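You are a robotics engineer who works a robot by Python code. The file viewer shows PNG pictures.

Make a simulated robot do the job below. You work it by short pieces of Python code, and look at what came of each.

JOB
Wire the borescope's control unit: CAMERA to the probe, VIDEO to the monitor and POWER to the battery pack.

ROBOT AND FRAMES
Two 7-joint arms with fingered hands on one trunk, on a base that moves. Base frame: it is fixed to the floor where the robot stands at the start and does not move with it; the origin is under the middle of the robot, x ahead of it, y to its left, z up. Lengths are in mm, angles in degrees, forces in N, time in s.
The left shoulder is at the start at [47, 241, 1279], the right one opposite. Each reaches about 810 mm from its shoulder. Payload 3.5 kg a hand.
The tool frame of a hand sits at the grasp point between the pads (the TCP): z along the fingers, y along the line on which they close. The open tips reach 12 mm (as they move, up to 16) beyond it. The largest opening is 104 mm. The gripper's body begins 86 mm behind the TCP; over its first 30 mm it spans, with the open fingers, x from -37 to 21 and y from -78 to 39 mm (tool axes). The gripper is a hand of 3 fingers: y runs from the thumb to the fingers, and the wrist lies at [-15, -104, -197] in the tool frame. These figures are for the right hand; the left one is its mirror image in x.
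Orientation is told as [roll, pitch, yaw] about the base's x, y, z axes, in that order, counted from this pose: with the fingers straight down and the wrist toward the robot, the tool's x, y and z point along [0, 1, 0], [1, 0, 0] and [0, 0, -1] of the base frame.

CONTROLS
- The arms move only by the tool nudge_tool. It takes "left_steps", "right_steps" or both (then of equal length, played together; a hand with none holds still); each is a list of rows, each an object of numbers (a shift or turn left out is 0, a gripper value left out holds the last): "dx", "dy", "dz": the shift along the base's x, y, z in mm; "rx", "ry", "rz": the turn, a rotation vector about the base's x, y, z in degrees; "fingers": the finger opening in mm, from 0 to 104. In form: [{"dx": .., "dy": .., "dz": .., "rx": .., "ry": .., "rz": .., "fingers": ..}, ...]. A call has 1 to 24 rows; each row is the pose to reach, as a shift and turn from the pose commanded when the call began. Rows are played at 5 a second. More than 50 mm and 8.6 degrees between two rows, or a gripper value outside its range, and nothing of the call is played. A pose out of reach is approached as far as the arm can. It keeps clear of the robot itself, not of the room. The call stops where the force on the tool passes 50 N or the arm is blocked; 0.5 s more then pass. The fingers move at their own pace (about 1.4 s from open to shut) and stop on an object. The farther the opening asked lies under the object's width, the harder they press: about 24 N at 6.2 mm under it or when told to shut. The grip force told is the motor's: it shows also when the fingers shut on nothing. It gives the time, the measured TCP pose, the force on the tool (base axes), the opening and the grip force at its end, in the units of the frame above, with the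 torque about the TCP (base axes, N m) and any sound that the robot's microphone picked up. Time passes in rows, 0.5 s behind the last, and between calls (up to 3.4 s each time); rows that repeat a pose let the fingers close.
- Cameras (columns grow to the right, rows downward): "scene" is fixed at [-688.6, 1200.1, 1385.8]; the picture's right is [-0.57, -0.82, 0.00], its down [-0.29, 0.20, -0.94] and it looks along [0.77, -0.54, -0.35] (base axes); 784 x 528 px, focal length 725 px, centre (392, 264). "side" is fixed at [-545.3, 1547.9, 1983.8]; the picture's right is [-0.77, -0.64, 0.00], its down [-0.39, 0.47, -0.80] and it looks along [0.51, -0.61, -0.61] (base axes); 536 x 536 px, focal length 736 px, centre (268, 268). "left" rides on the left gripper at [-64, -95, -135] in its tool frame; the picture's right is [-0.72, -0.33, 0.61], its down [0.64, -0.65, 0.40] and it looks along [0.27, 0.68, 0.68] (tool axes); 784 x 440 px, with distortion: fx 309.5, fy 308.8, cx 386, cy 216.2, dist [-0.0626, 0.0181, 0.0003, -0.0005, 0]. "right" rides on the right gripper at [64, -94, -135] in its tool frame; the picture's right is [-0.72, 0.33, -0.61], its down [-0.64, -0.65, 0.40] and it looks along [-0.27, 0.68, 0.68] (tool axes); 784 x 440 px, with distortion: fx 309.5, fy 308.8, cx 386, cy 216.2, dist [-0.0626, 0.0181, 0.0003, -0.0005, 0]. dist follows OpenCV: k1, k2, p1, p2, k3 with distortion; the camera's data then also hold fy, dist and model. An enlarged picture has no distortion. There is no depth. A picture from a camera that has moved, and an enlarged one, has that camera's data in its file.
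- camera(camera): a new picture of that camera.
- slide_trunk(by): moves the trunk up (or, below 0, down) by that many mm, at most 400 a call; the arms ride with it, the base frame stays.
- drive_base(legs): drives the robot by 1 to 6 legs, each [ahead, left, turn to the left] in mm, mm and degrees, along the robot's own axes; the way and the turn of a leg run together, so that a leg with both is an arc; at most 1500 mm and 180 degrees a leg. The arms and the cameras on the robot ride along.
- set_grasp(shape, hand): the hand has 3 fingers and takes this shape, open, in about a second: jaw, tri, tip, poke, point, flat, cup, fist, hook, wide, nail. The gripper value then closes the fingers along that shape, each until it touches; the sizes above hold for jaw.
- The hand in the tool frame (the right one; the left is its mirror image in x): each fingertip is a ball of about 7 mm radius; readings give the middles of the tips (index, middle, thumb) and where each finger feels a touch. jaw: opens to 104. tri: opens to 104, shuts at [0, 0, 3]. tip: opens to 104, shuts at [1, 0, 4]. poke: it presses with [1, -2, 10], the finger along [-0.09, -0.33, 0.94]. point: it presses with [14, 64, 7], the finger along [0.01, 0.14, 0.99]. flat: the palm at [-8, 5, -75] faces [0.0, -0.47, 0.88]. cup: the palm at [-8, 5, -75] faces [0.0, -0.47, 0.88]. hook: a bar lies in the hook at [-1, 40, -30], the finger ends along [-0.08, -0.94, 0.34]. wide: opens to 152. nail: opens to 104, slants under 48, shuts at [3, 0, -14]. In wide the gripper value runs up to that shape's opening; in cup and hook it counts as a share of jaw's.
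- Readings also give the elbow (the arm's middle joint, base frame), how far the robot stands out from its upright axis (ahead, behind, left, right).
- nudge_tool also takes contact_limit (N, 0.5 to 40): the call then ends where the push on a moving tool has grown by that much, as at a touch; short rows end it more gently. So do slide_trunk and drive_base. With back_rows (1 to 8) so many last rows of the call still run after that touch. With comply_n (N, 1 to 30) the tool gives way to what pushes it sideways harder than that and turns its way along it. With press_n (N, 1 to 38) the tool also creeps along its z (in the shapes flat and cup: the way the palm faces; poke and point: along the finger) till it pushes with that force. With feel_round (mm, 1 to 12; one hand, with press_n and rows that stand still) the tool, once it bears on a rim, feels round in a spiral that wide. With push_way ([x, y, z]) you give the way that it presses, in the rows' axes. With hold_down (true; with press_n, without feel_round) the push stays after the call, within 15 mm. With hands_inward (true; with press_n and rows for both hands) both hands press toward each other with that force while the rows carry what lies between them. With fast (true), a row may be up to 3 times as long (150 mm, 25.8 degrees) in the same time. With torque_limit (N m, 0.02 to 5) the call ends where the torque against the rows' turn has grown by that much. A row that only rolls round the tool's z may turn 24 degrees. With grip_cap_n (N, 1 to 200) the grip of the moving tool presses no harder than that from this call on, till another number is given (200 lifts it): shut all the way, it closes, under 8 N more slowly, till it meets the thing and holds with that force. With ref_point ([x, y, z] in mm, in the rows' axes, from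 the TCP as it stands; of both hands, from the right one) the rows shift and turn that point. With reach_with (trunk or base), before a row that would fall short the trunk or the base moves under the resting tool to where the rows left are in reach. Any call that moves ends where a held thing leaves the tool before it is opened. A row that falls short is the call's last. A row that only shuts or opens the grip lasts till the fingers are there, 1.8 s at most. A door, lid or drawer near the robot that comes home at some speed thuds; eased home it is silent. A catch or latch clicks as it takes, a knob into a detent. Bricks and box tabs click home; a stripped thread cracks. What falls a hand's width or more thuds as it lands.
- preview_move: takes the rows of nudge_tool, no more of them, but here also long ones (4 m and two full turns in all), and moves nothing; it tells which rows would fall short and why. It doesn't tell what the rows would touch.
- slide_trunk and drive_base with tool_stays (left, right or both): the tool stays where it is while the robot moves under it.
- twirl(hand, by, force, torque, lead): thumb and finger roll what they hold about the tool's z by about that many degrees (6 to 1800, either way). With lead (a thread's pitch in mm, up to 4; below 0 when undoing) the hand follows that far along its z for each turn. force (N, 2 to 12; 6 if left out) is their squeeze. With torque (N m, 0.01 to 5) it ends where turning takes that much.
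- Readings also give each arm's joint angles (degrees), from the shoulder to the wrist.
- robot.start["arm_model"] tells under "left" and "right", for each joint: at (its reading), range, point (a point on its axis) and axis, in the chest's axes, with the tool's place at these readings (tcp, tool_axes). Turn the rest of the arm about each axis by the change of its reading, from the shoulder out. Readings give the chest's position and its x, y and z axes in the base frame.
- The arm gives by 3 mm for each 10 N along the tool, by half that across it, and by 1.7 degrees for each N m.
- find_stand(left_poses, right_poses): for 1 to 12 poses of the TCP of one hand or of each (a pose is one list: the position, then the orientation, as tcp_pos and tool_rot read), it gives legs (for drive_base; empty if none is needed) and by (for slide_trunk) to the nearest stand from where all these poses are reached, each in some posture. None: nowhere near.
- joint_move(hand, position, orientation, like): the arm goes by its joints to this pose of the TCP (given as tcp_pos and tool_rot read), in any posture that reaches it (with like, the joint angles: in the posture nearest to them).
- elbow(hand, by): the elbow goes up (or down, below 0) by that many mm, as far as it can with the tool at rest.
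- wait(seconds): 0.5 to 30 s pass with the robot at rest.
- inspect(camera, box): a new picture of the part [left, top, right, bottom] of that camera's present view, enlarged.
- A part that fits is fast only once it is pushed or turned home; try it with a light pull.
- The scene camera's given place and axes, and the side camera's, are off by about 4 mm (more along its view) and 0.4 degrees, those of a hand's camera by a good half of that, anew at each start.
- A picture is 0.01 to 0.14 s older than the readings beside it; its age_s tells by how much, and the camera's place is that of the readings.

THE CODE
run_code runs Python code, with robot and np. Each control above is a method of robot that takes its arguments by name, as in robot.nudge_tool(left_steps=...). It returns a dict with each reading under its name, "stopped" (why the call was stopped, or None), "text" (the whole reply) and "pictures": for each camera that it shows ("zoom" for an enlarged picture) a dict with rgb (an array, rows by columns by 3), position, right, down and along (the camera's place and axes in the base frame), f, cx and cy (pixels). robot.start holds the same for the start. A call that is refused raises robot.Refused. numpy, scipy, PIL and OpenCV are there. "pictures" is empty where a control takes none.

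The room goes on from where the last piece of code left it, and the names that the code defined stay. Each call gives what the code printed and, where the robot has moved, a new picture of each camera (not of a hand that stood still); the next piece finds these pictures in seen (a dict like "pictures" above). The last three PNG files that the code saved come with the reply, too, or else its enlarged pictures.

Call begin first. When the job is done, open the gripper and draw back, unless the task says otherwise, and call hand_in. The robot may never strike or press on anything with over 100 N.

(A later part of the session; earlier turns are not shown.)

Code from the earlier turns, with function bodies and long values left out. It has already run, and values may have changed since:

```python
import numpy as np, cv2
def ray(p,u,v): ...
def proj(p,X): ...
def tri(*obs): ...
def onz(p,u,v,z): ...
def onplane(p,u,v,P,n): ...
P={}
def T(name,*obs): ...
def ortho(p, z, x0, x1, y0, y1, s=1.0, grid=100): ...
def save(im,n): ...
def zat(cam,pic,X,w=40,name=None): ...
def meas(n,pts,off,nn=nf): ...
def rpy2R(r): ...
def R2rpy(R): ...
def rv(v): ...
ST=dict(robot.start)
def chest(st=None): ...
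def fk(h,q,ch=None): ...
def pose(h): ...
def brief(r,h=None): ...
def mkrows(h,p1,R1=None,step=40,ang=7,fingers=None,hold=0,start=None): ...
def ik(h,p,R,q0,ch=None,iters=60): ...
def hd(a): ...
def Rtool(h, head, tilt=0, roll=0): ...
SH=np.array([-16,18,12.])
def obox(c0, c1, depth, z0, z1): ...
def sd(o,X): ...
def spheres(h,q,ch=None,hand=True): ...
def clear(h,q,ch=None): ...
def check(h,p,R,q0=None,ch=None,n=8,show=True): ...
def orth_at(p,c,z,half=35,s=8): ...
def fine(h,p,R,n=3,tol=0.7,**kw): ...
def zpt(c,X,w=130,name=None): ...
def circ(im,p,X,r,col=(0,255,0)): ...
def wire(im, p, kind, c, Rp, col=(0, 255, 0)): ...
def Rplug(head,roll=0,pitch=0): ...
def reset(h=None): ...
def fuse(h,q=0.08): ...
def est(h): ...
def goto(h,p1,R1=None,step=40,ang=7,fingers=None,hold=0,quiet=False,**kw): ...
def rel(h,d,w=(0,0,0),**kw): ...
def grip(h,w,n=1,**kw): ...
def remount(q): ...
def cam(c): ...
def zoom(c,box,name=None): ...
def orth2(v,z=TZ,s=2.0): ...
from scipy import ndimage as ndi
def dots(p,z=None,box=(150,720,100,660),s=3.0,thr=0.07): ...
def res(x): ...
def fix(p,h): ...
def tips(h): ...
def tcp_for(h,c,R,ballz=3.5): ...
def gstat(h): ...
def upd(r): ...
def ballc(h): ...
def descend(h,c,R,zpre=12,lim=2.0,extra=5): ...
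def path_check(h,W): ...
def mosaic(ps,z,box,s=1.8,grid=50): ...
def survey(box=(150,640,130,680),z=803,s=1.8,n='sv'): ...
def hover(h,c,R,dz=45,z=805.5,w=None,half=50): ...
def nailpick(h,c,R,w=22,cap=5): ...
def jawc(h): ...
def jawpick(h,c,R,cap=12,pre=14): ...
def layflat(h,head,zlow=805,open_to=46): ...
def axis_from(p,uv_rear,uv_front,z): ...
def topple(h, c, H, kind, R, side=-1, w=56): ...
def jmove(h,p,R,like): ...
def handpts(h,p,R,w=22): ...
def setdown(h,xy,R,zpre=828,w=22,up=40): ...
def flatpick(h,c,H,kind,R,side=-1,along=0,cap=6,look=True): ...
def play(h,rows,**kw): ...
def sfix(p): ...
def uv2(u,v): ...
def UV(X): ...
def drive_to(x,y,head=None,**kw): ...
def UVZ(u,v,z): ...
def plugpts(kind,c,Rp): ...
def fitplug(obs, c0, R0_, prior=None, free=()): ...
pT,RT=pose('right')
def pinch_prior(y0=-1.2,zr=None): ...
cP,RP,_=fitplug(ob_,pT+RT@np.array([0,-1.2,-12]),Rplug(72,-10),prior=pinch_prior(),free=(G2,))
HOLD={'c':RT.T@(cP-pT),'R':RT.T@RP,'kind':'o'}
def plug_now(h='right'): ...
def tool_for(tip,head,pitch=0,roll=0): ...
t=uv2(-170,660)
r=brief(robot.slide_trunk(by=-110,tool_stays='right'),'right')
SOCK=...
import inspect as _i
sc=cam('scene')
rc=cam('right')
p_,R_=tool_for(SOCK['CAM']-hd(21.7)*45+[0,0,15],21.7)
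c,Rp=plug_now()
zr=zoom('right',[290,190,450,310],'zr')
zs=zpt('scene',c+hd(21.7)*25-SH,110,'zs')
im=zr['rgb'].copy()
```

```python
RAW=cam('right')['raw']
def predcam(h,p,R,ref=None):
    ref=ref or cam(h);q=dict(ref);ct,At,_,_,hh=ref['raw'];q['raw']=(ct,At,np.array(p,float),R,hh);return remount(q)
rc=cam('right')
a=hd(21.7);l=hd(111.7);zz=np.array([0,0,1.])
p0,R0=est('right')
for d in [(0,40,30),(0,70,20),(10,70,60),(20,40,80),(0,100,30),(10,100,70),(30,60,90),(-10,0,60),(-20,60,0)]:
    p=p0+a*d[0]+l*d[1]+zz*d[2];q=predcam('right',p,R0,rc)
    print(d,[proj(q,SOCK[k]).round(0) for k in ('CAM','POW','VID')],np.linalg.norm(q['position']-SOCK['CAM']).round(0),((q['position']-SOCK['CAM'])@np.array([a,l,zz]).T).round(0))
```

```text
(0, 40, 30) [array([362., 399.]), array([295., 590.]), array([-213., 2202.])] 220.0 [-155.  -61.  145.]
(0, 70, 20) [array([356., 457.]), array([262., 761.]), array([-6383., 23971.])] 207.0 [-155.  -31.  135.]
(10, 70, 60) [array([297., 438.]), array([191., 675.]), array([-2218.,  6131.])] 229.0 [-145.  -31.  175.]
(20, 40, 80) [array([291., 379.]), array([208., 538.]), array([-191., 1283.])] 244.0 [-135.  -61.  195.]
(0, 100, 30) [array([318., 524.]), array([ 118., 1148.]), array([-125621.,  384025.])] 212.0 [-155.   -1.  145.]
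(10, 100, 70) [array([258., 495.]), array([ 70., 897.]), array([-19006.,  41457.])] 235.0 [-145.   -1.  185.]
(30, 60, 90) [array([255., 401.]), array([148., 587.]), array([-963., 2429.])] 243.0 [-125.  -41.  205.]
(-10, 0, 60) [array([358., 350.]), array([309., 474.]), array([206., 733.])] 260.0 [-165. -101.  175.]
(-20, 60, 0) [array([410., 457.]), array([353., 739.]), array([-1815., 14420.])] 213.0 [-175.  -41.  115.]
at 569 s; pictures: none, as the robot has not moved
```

```python
VW=[]
pA,RA=p0.copy(),R0.copy()
for d in [(10,40,80),(25,-30,105),(20,-110,100)]:
    goto('right',pA+a*d[0]+l*d[1]+zz*d[2],RA,step=20,quiet=True)
    rc=cam('right');v={'full':rc}
    for k in ('CAM','POW','VID'):
        u_,v_=proj(rc,SOCK[k])
        if 20<u_<764 and 15<v_<425: v[k]=zpt('right',SOCK[k],130)
    VW.append(v);print(d,list(v))
gstat('right')
ims=[]
for v in VW:
    for k in ('CAM','POW','VID'):
        if k in v:
            im=v[k]['rgb'].copy();circ(im,v[k],SOCK[k],2);cv2.putText(im,k,(10,30),0,1,(0,255,0),2);ims.append(cv2.resize(im,(392,220)))
while len(ims)%3:ims.append(np.zeros_like(ims[0]))
save(np.vstack([np.hstack(ims[i:i+3]) for i in range(0,len(ims),3)]),'a')
```

```text
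(10, 40, 80) ['full', 'CAM']
(25, -30, 105) ['full', 'CAM', 'POW']
(20, -110, 100) ['full', 'CAM', 'POW', 'VID']
 grip w 10.9 gf 3.6 tips [[5.3, 10.8, -12.2], [-9.1, -3.4, -55.0], [3.6, -14.9, -14.7]] touch [[2.8, 6.5, -14.0], None, [3.3, -9.1, -14.2]] F [0.4, -0.3, -0.4]
at 573 s; pictures: scene, right, side, a.png
```

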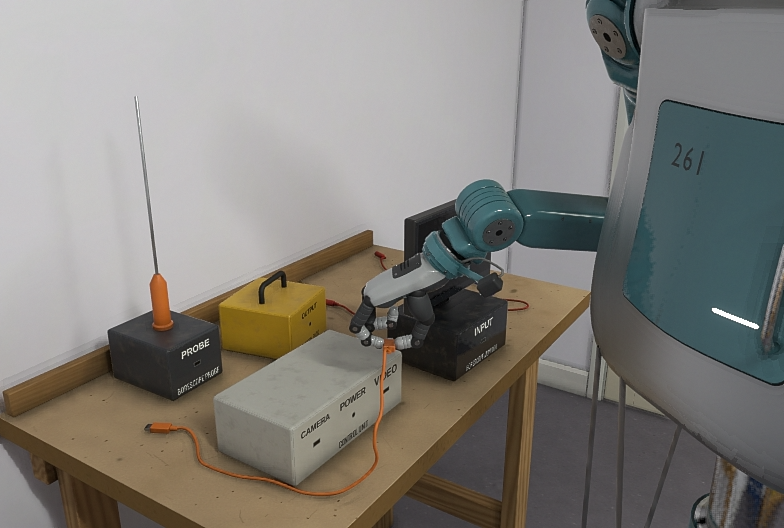

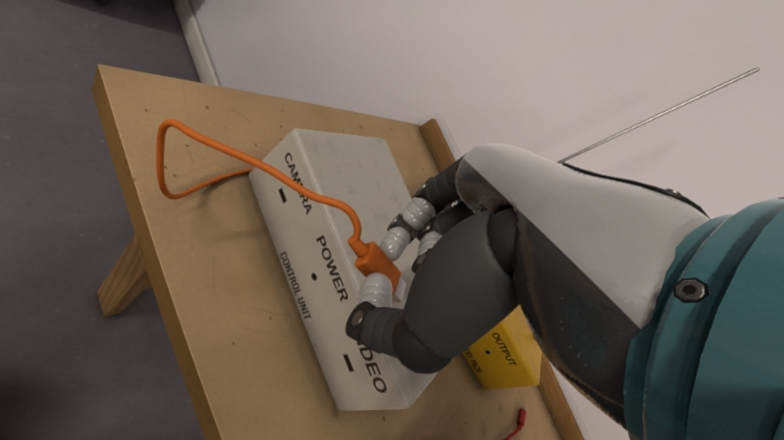

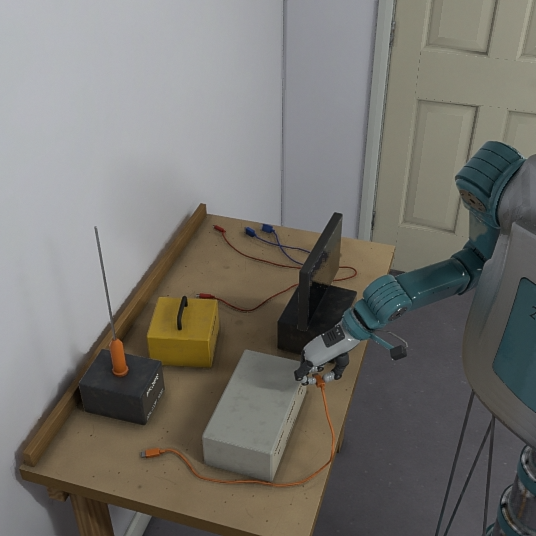

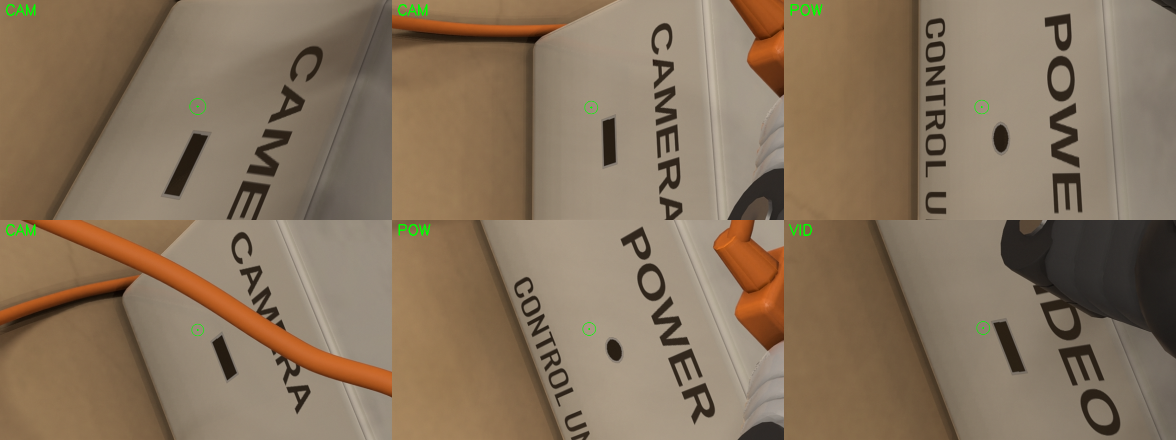

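```python
print(pose('right')[0],ST['right_tool_rot'],R2rpy(RA),R2rpy(est('right')[1]),est('right')[0],ST['right_joint angles'])
for v in VW: print(v['full']['raw'][2],R2rpy(v['full']['raw'][3]))
print(ST['text'])
```

```text
[ 11.6 721.4 948.8] [-6.5, -5.4, 55.4] [0. 0. 0.] [-1.2 -2.  14.6] [ 11.4 721.7 949.9] [-32.8, 12.2, 10.1, 133.5, -5.2, -62.1, 21.8]
[-52.9 857.8 931.7] [-14.9  -3.1 113.3]
[-11.7 797.3 954.4] [-9.7 -5.9 77.8]
[ 11.6 721.4 948.8] [-6.5 -5.4 55.4]
t: 573.1
left_tcp_pos: [-698.8, 991.7, 1190.2]
left_tool_rot: [0.3, 9.9, 54.3]
left_wrist_force: [0.2, 0.0, -1.2]
left_moment: [0.02, 0.0, 0.01]
left_width: 103.1
left_gripper_force: 0.1
left_shape: jaw
left_fingertips: [[-6.2, 57.0, 2.9], [11.1, 58.7, 3.8], [-0.2, -60.0, 1.6]]
left_joint angles: [0.4, 69.5, 21.5, 123.7, 79.0, -90.5, 6.6]
left_elbow: [-900.6, 743.5, 1275.6]
right_tcp_pos: [11.6, 721.4, 948.8]
right_tool_rot: [-6.5, -5.4, 55.4]
right_wrist_force: [0.4, -0.3, -0.4]
right_moment: [0.01, -0.01, -0.01]
right_width: 10.9
right_gripper_force: 3.6
right_shape: nail
right_fingertips: [[5.3, 10.8, -12.2], [-9.1, -3.4, -55.0], [3.6, -14.9, -14.7]]
right_touch: [[2.8, 6.5, -14.0], -, [3.3, -9.1, -14.2]]
right_joint angles: [-32.8, 12.2, 10.1, 133.5, -5.2, -62.1, 21.8]
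right_elbow: [-141.5, 356.4, 1119.4]
right joints allow a turn about the tool's z of: [20.0, -290.0]
trunk travel left (down, up): [-470.0, 284.0]
robot x, y, heading: [-411.7, 545.2, 74.6]
stands out: [434.0, 240.0, 599.0, 386.0]
chest position: [-406.2, 558.6, 1375.1]
chest axes: [[0.2689, 0.9626, -0.0323], [-0.9631, 0.2691, -0.0001], [0.0086, 0.0311, 0.9995]]
at 573 s; pictures: none, as the robot has not moved
```

```python
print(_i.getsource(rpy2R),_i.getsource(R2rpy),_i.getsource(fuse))
rots=[[R2rpy(v[k]['raw'][3]) for k in v] for v in VW]
R0=np.array([[0,1,0],[1,0,0],[0,0,-1.]])
import types,dis
used=set()
def gl(code):
    s=set(i.argval for i in dis.get_instructions(code) if i.opname=='LOAD_GLOBAL')
    for c_ in code.co_consts:
        if isinstance(c_,types.CodeType):s|=gl(c_)
    return s
for n_,f_ in list(globals().items()):
    if isinstance(f_,types.FunctionType) and f_.__globals__ is globals():
        for g_ in gl(f_.__code__):
            if g_ in globals() and not callable(globals()[g_]) and not isinstance(globals()[g_],types.ModuleType):used.add((g_,n_))
from collections import defaultdict
U_=defaultdict(list)
for g_,n_ in used:U_[g_].append(n_)
print(dict(U_))
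for v,rr in zip(VW,rots):
    for k,r_ in zip(list(v),rr):
        ct,At,pm,Rm,hh=v[k]['raw'];Rt=rpy2R(r_);q=dict(v[k]);q['raw']=(Rt.T@Rm@ct,Rt.T@Rm@At,pm,Rt,hh);v[k]=remount(q)
    print(v['full']['raw'][0])
reset();print(R2rpy(est('right')[1]))
```

```text
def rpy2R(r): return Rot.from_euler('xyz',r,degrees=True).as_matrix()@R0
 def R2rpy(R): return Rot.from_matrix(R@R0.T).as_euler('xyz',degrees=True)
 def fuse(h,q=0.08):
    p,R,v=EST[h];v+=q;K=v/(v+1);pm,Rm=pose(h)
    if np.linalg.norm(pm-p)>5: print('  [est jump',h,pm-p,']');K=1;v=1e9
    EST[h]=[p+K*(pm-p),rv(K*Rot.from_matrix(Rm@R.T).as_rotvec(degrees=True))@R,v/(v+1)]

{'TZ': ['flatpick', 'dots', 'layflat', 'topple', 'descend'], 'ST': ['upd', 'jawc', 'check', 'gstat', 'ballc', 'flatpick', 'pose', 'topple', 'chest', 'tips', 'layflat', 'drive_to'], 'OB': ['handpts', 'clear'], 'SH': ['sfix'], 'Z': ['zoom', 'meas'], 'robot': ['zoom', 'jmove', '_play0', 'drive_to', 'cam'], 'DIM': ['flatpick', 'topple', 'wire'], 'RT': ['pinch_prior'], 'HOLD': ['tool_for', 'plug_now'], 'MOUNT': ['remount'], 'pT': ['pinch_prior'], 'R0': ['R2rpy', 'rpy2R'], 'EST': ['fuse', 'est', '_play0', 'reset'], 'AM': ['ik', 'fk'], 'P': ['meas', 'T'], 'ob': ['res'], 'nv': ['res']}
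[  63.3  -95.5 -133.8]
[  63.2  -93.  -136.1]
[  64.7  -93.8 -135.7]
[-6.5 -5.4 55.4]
at 573 s; pictures: none, as the robot has not moved
```

```python
def blob(p,X=None,uv=None,thr=0.55,win=130,amin=60):
    g=p['rgb'].astype(float).mean(2);uv=proj(p,X) if uv is None else np.array(uv,float)
    x0,y0=[int(max(0,t-win)) for t in uv];sub=g[y0:int(uv[1]+win),x0:int(uv[0]+win)]
    bg=np.median(sub);m=ndi.gaussian_filter(sub,0.7)<bg*thr
    lab,n=ndi.label(m);best=None
    for i in range(1,n+1):
        ys,xs=np.nonzero(lab==i)
        if len(xs)<amin:continue
        cen=np.array([xs.mean()+x0,ys.mean()+y0]);dd=np.linalg.norm(cen-uv)
        if best is None or dd<best[0]:best=(dd,cen,np.c_[xs+x0,ys+y0])
    return best[1],best[2]
OBS={k:[] for k in SOCK}
for v in VW:
    for k in ('CAM','POW','VID'):
        if k in v:
            cen,px=blob(v[k],SOCK[k]);OBS[k].append((v[k],*cen));print(k,cen.round(1),len(px))
for k in ('CAM','POW'): print(k,tri(*OBS[k]),SOCK[k])
SZ={}
for k in ('CAM','POW','VID'):
    p=zpt('scene',SOCK[k]-SH,100);cen,px=blob(p,SOCK[k]-SH);SZ[k]=(p,*cen)
    print(k,cen,tri(*OBS[k],(sfix(p),*cen)))
```

```text
CAM [392.3 288. ] 1099
CAM [434. 278.] 1794
POW [306.4 196.3] 505
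CAM [398.4 167.4] 1086
POW [444.1 261.6] 963
VID [450.1 255.2] 2624
CAM (array([-30.8, 786.2, 925.6]), array([2.4, 1.7, 3.5])) [ 10.7 838.1 845.8]
POW (array([ 24.7, 749.1, 863.4]), array([9.2, 9.2])) [ 41.3 762.1 845.2]
CAM [397.6 257.3] (array([ 15.5, 833.4, 845.7]), array([ 5. ,  7.4, 10.8,  2.4]))
POW [396.5 257.9] (array([ 42.5, 756.4, 840.5]), array([10.8,  8.1,  4.2]))
VID [400.6 256.4] (array([ 83.8, 677.1, 837. ]), array([0.6, 0.6]))
at 573 s; pictures: 631_zoom.png, 633_zoom.png, 635_zoom.png
```

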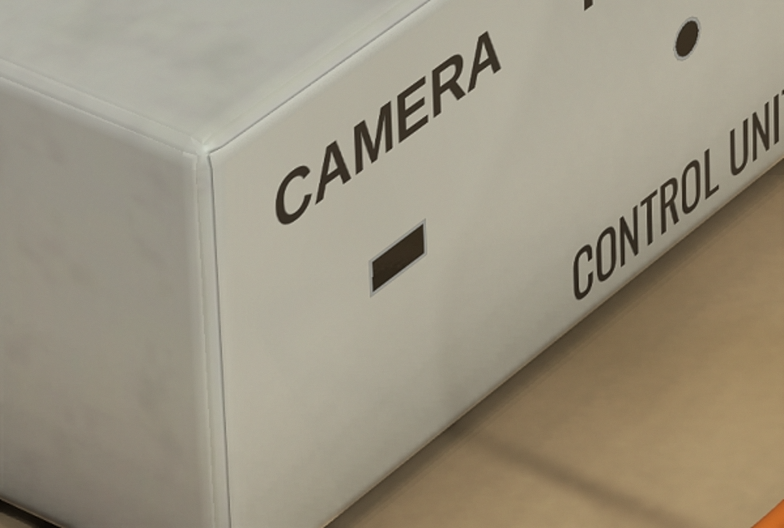

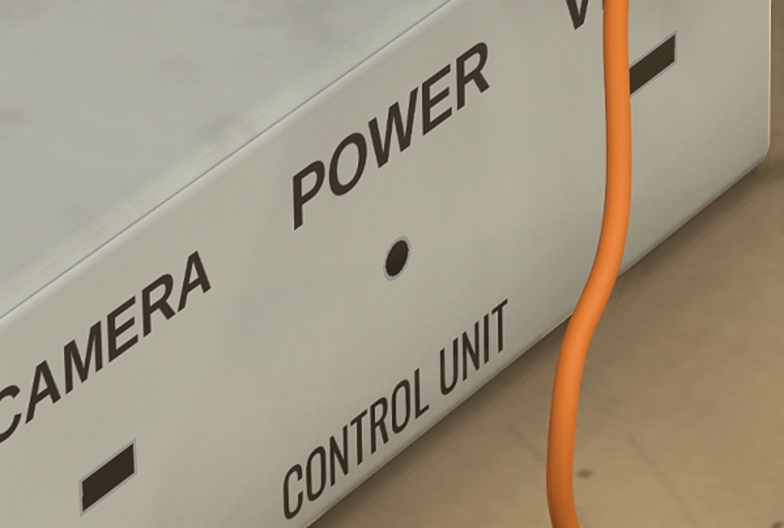

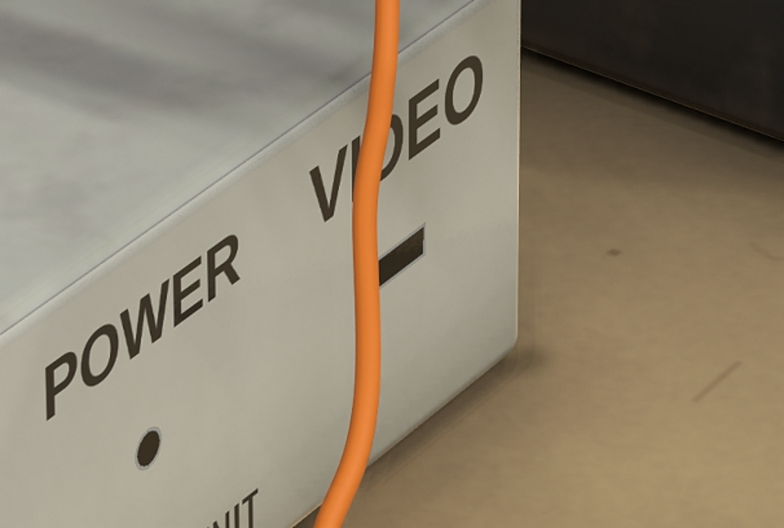

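```python
seeds=iter([(374,330),(434,282),(434,276),(448,276),(444,260),(450,252)])
OBS={k:[] for k in SOCK}
for v in VW:
    for k in ('CAM','POW','VID'):
        if k in v:
            cen,px=blob(v[k],uv=next(seeds),thr=0.5,win=90);OBS[k].append((v[k],*cen));print(k,cen.round(1),len(px))
for k in ('CAM','POW'): print(k,tri(*OBS[k]),SOCK[k])
for k in ('CAM','POW','VID'):
    p,u_,v_=SZ[k];print(k,tri(*OBS[k],(sfix(p),u_,v_)))
```

```text
CAM [372.  331.5] 3833
CAM [434.  285.3] 2113
POW [433.4 278.6] 1252
CAM [448.6 276.8] 1898
POW [444.1 261.5] 946
VID [450.1 255.2] 2584
CAM (array([ 17.1, 823.6, 850. ]), array([1.8, 0.3, 1.9])) [ 10.7 838.1 845.8]
POW (array([ 47.1, 751.3, 847.7]), array([1.1, 1.1])) [ 41.3 762.1 845.2]
CAM (array([ 24.1, 830.3, 837.7]), array([2.2, 0.4, 1.9, 0.9]))
POW (array([ 54.1, 753.7, 837.4]), array([1.7, 1.1, 0.9]))
VID (array([ 83.8, 677.1, 837. ]), array([0.6, 0.6]))
at 573 s; pictures: none, as the robot has not moved
```

```python
for k in ('CAM','POW','VID'):
    pts=np.array([onz(*o,844.5) for o in OBS[k]]);print(k,pts.round(1).tolist());SOCK[k]=pts.mean(0)
print(SOCK)
AX=hd(21.7);LF=hd(111.7);UP=np.array([0,0,1.])
p_,R_=tool_for(SOCK['CAM']-AX*25,21.7)
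path_check('right',[(p_-AX*15+UP*90,R_),(p_-AX*15,R_),(p_,R_)])
goto('right',p_-AX*15+UP*90,R_,step=20,quiet=True)
rc=cam('right');pv=zpt('right',SOCK['CAM'],130)
goto('right',p_-AX*15,R_,step=15,quiet=True)
goto('right',p_,R_,step=8,contact_limit=3);gstat('right')
c,Rp=plug_now()
zr=zoom('right',[320,225,450,315],'zr');zs=zpt('scene',c+AX*20-SH,100,'zs');zd=zpt('side',c+AX*20-SH,80,'zd')
save(np.vstack([zr['rgb'],pv['rgb']]),'a');save(zs['rgb'],'b');save(zd['rgb'],'c')
```

```text
CAM [[22.5, 827.0, 844.5], [20.5, 826.8, 844.5], [18.1, 826.2, 844.5]]
POW [[50.8, 752.1, 844.5], [48.0, 751.9, 844.5]]
VID [[78.1, 677.4, 844.5]]
{'CAM': array([ 20.4, 826.6, 844.5]), 'POW': array([ 49.4, 752. , 844.5]), 'VID': array([ 78.1, 677.4, 844.5]), 'MON': array([116.6, 454.8, 841.7]), 'PRB': array([310. , 886.8, 844.7]), 'BAT': array([333.2, 672.2, 845.8])}
err 0/0 end (102, 'screen', 'fore') worst (102, 'screen', 'fore') q [-16.  47. -14. 118.  28. -42.  -9.] elbow [  28.  417. 1166.]
err 0/0 end (42, 'cu', 'palm') worst (42, 'cu', 'palm') q [-12.  40. -22.  99.  27. -29. -16.] elbow [   1.  433. 1137.]
err 0/0 end (28, 'cu', 'palm') worst (28, 'cu', 'palm') q [-10.  42. -23.  97.  30. -27. -17.] elbow [  11.  441. 1142.]
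t578 stopped=None
 right pos [-20.5, 816.3, 834.2] rot [-14.6, -2.9, 113.0] F [0.7, 0.3, -0.6] M [0.0, -0.01, 0.02] w 10.9 gf 4.1 elbow [9.3, 444.7, 1139.2] q [-9.4, 41.5, -23.1, 97.1, 30.2, -27.9, -17.3]
 right_touch: [[2.4, 7.1, -13.9], None, [2.3, -9.1, -14.2]]
 grip w 10.9 gf 4.1 tips [[5.3, 10.8, -12.2], [-9.1, -3.4, -55.0], [3.6, -14.9, -14.7]] touch [[2.4, 7.1, -13.9], None, [2.3, -9.1, -14.2]] F [0.7, 0.3, -0.6]
at 578 s; pictures: scene, right, side, a.png, b.png, c.png
```

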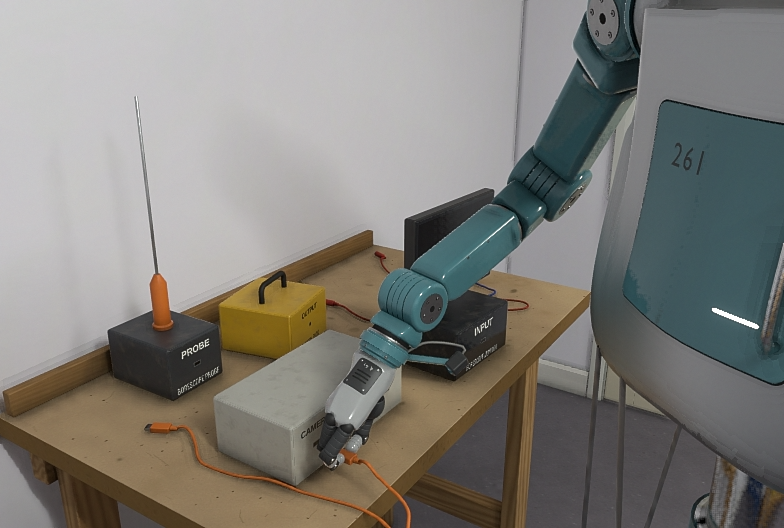

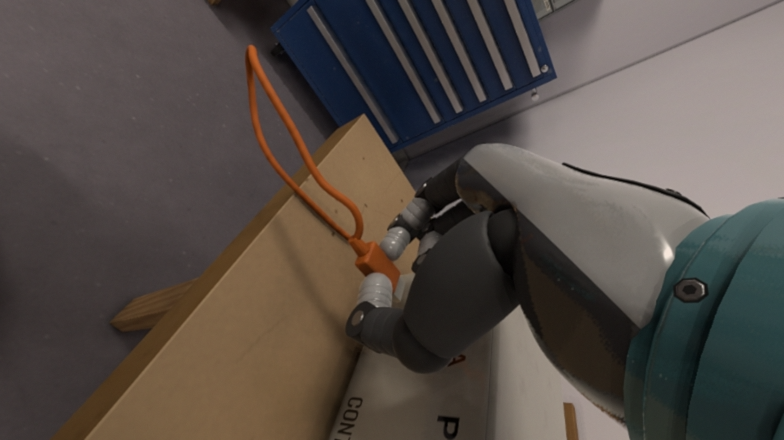

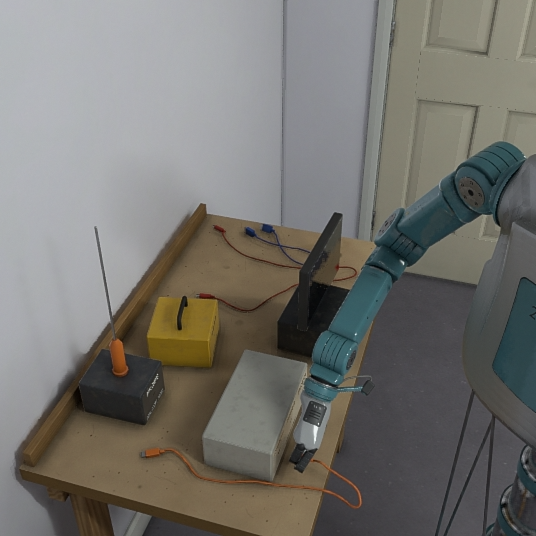

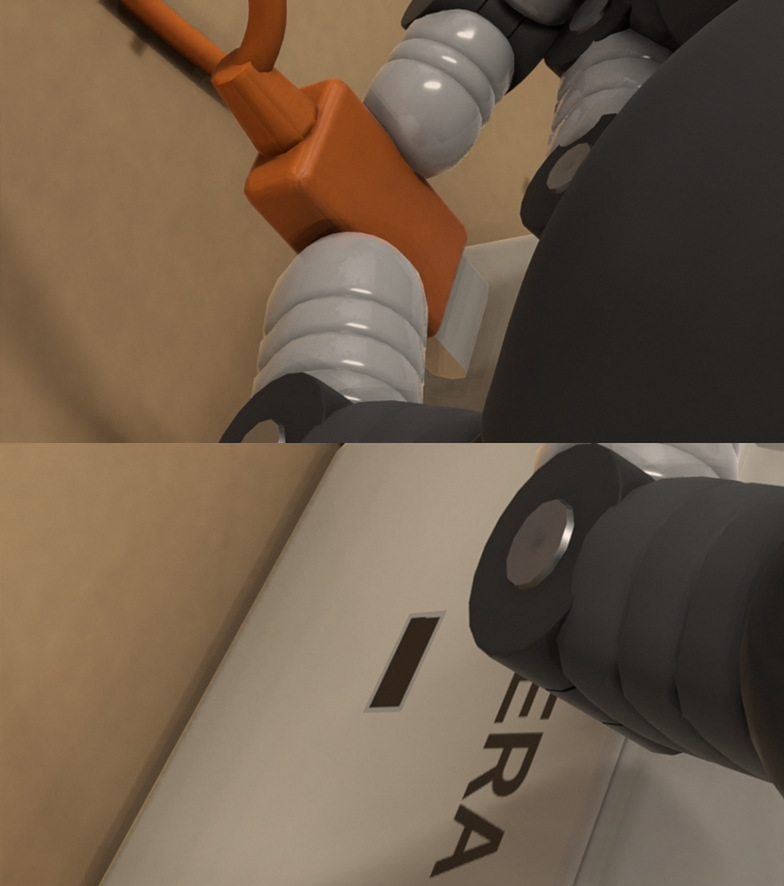

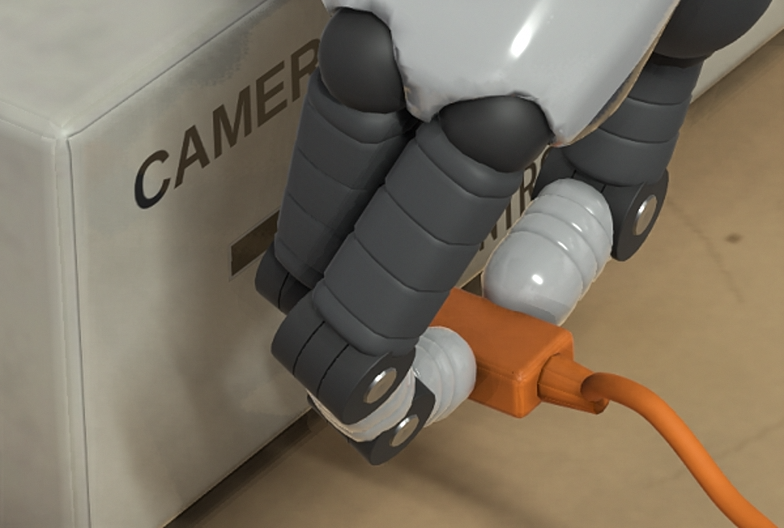

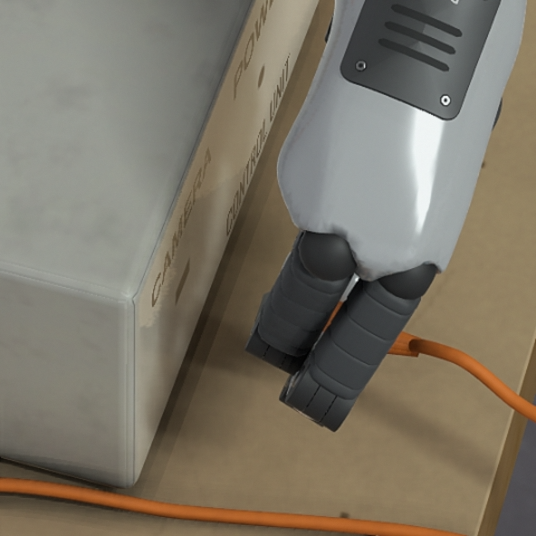

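```python
cen,px=blob(pv,uv=(405,220),thr=0.5,win=90);OBS['CAM'].append((pv,*cen));print(cen,onz(pv,*cen,844.5),tri(*OBS['CAM']))
pT,RT=pose('right')
fs=sfix(zs)
obs=[(zr,(-13,-8,4),(301,180)),(zr,(-13,8,4),(338,76)),(zr,(-13,-8,-4),(241,192)),(zr,(13,8,4),(471,229)),(zr,(13,-8,4),(436,344)),(zr,(21,6,2.25),(490,280)),(zr,(21,-6,2.25),(467,378)),(zr,(-23,0,0),(232,72)),
(fs,(-13,8,4),(521,378)),(fs,(-13,-8,4),(575,332)),(fs,(-13,8,-4),(523,421)),(fs,(-23,0,0),(603,394))]
c,Rp=plug_now()
c1,R1,off=fitplug(obs,c,Rp,pinch_prior(-1.3),free=(fs,))
print('in tool',RT.T@(c1-pT))
im=zr['rgb'].copy();wire(im,zr,'o',c1,R1);save(im,'a')
q=dict(fs);q['cx']+=off[0];q['cy']+=off[1]
im=zs['rgb'].copy();wire(im,q,'o',c1,R1);circ(im,q,SOCK['CAM'],2);save(im,'b')
```

```text
[404.3 219.2] [ 21.1 827.8 844.5] (array([ 18.7, 825. , 847.6]), array([1.6, 0.2, 2.1, 0.6]))
fit rms px 3.6 c [-22.7 813.2 841.5] head,pitch,roll [22.   2.1 -2.4] [ 2.9 27.7]
in tool [ 1.3 -1.6 -8. ]
at 578 s; pictures: a.png, b.png
```

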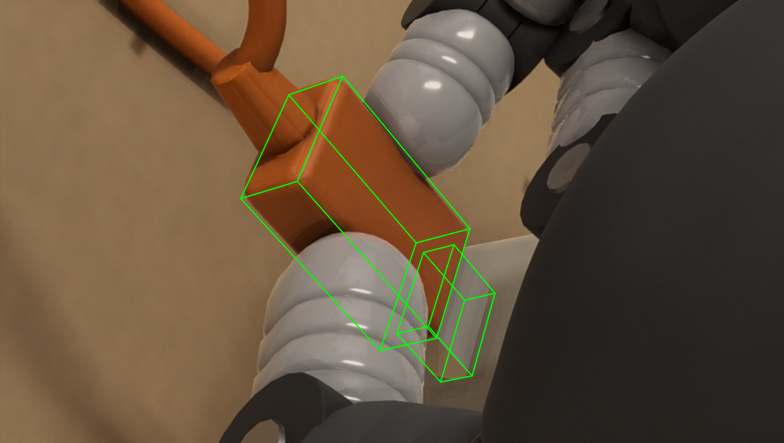

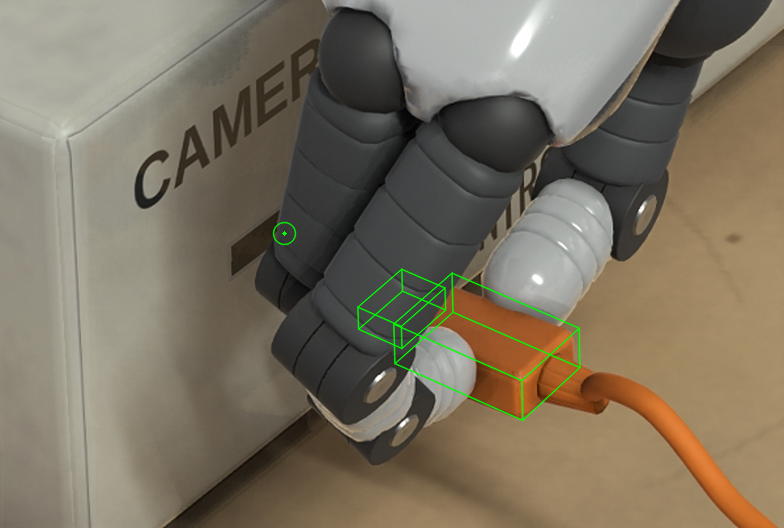

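```python
HOLD['c']=RT.T@(c1-pT);HOLD['R']=RT.T@R1
def look(box=[350,245,460,307],w=90):
    global zr,zs
    c,Rp=plug_now();zr=zoom('right',box);zs=zpt('scene',c+Rp[:,0]*12-SH,w)
    save(zr['rgb'],'a');save(zs['rgb'],'b')
c,Rp=plug_now();tip=c+22*Rp[:,0]
p_,R_=tool_for(tip+AX*16+UP*2-LF*1,21.7)
goto('right',p_,R_,step=4,ang=1.5,contact_limit=2);look()
```

```text
t580 stopped=None
 right pos [-6.2, 820.9, 837.5] rot [-12.8, -5.6, 112.8] F [-0.3, 0.5, 0.1] M [-0.04, -0.01, -0.02] w 10.9 gf 3.8 elbow [27.6, 453.8, 1152.0] q [-6.6, 45.8, -26.6, 94.0, 39.1, -22.3, -19.5]
 right_touch: [[3.2, 6.7, -14.6], None, [3.2, -9.2, -13.8]]
at 580 s; pictures: scene, right, side, a.png, b.png
```

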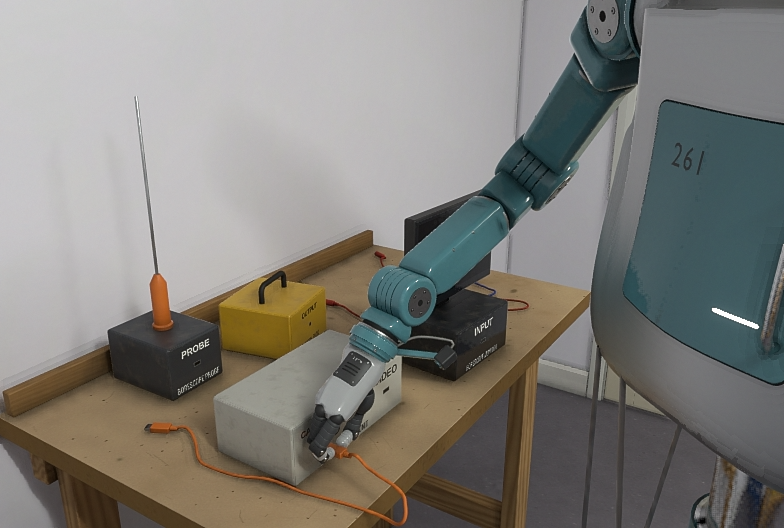

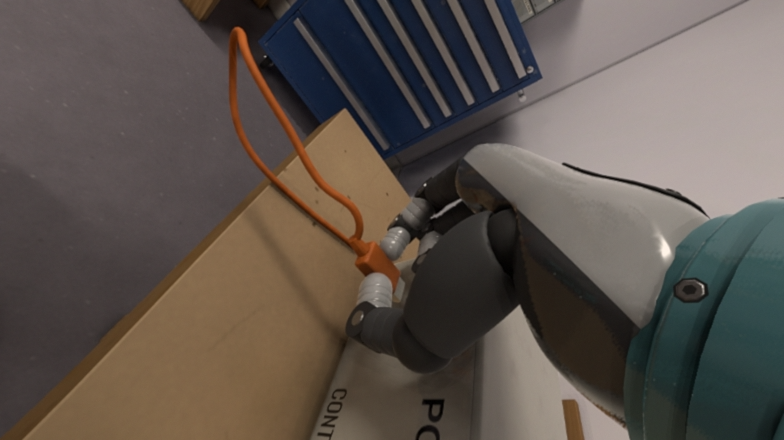

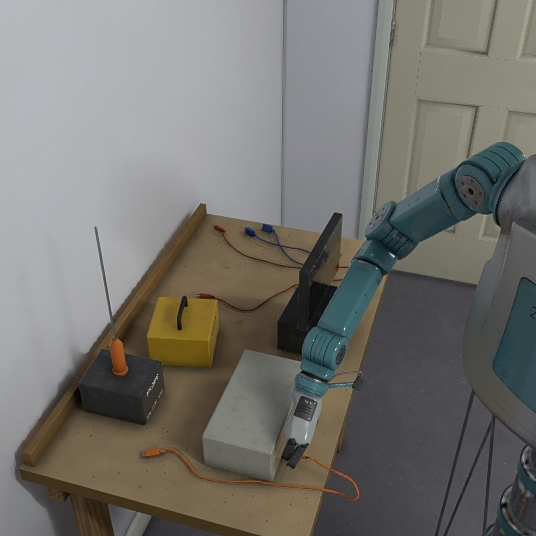

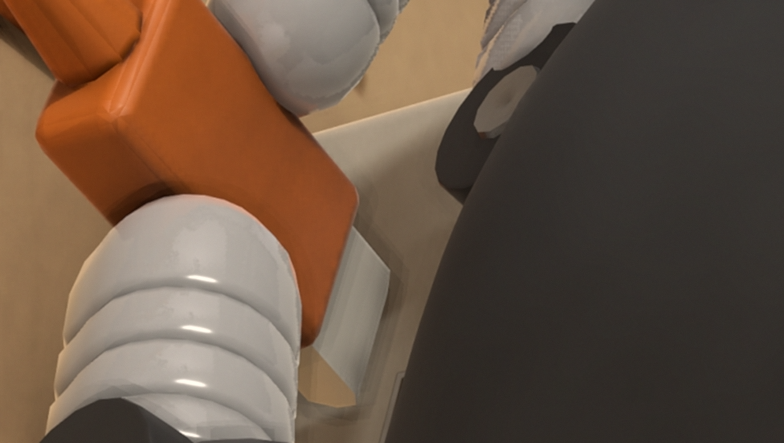

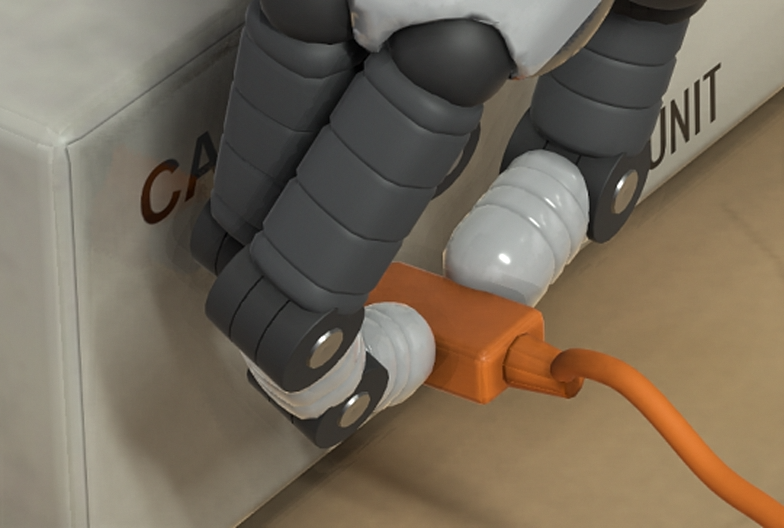

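```python
print(pose('right')[0],est('right')[0])
rel('right',-LF*3+AX*2,step=3,quiet=True)
pS=pose('right')[0]
r=rel('right',AX*12,step=0.7,contact_limit=1.5);print((pose('right')[0]-pS)@np.array([AX,LF,UP]).T);gstat('right');look()
```

```text
[ -6.2 820.9 837.5] [ -5.8 821.4 837.1]
t583 stopped=stopped in row 13 (right hand): the force on the tool changed by as much as was asked; the commanded pose now lies on the row's line, as far along as the tool got
 right pos [3.7, 821.1, 837.0] rot [-12.8, -5.6, 112.8] F [-0.7, -0.5, -0.4] M [-0.04, -0.04, 0.02] w 10.9 gf 3.8 elbow [35.1, 454.8, 1158.6] q [-5.6, 47.5, -28.0, 92.9, 41.7, -20.8, -20.4]
 right_touch: [[3.1, 7.4, -13.0], None, [3.4, -9.4, -13.8]]
[ 6.9 -1.3  0.2]
 grip w 10.9 gf 3.8 tips [[5.3, 10.8, -12.2], [-9.1, -3.4, -55.0], [3.6, -14.9, -14.7]] touch [[3.1, 7.4, -13.0], None, [3.4, -9.4, -13.8]] F [-0.7, -0.5, -0.4]
at 583 s; pictures: scene, right, side, a.png, b.png
```

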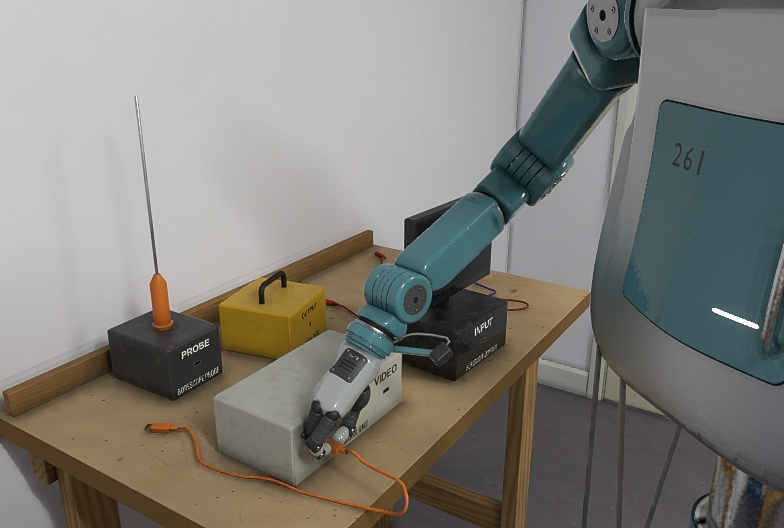

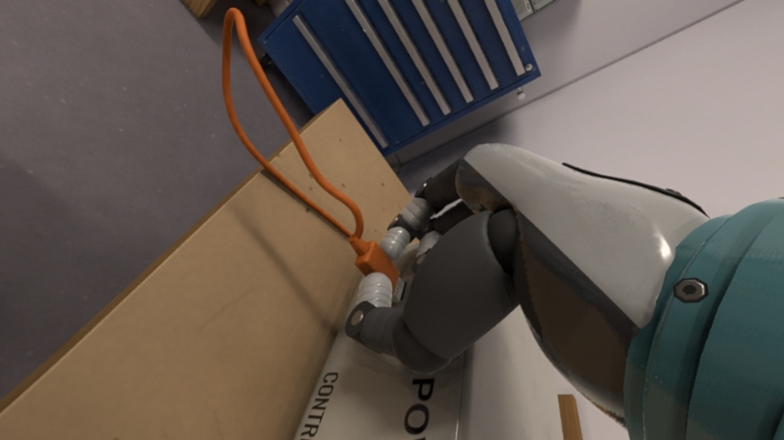

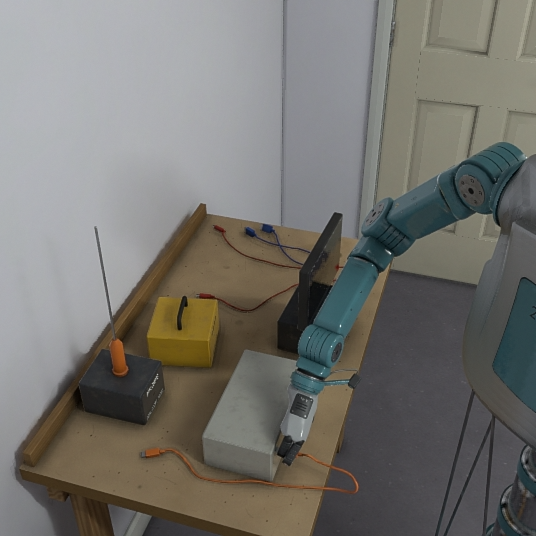

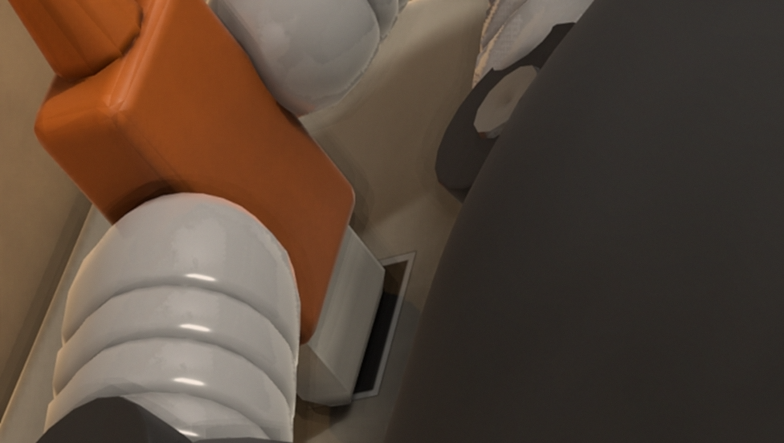

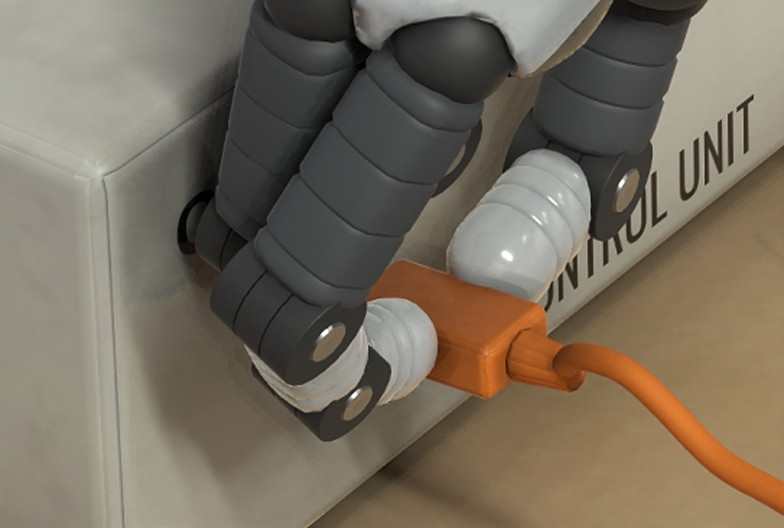

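```python
B3=np.array([AX,LF,UP]).T
pC=pose('right')[0]
rel('right',-AX*0.5+UP*1.7+LF*0.4,step=1,quiet=True)
print((pose('right')[0]-pC)@B3)
r=rel('right',AX*5,step=0.5,contact_limit=1.5);print((pose('right')[0]-pC)@B3);gstat('right');look()
```

```text
[-0.7 -0.2  1.9]
t586 stopped=stopped in row 6 (right hand): the force on the tool changed by as much as was asked; the commanded pose now lies on the row's line, as far along as the tool got
 right pos [3.4, 822.4, 837.6] rot [-12.8, -5.6, 112.8] F [-0.7, 0.0, -0.2] M [-0.02, -0.01, -0.04] w 10.9 gf 3.6 elbow [37.6, 455.3, 1162.4] q [-5.3, 47.7, -27.9, 93.1, 41.9, -21.2, -20.3]
 right_touch: [[2.8, 6.6, -13.1], None, [2.7, -8.9, -13.7]]
[0.2 1.3 0.6]
 grip w 10.9 gf 3.6 tips [[5.3, 10.8, -12.2], [-9.1, -3.4, -55.0], [3.6, -14.9, -14.7]] touch [[2.8, 6.6, -13.1], None, [2.7, -8.9, -13.7]] F [-0.7, 0.0, -0.2]
at 586 s; pictures: scene, side, a.png, b.png
```

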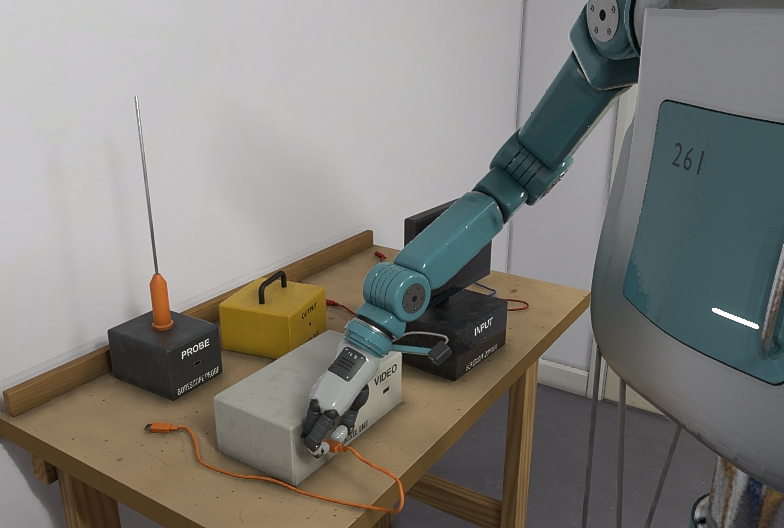

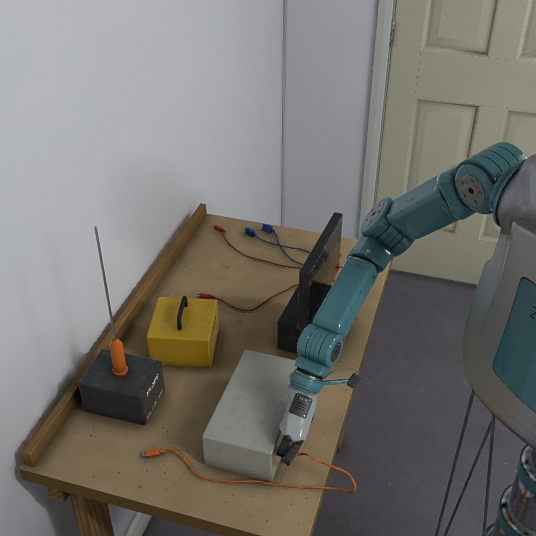

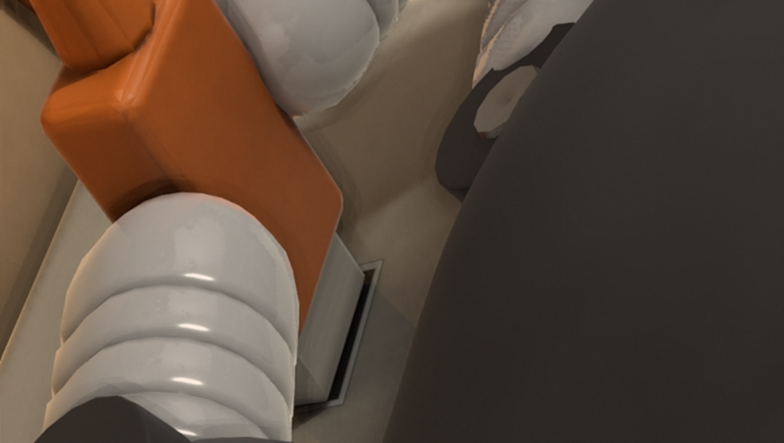

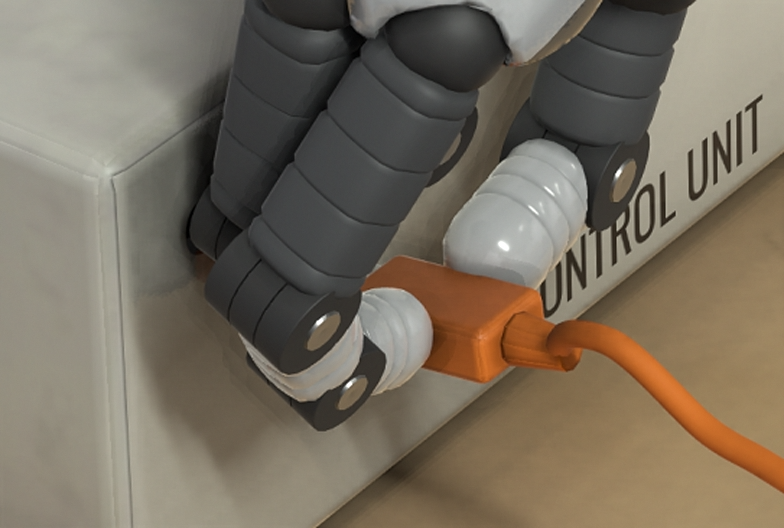

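```python
rel('right',-AX*2.5,step=1.5,quiet=True)
zr=zoom('right',[320,225,450,315]);c,Rp=plug_now();zs=zpt('scene',c+AX*12-SH,100)
im=zr['rgb'].copy();wire(im,zr,'o',c,Rp);save(im,'a');save(zs['rgb'],'b');save(zr['rgb'],'c')
```

```text
at 587 s; pictures: scene, side, a.png, b.png, c.png
```

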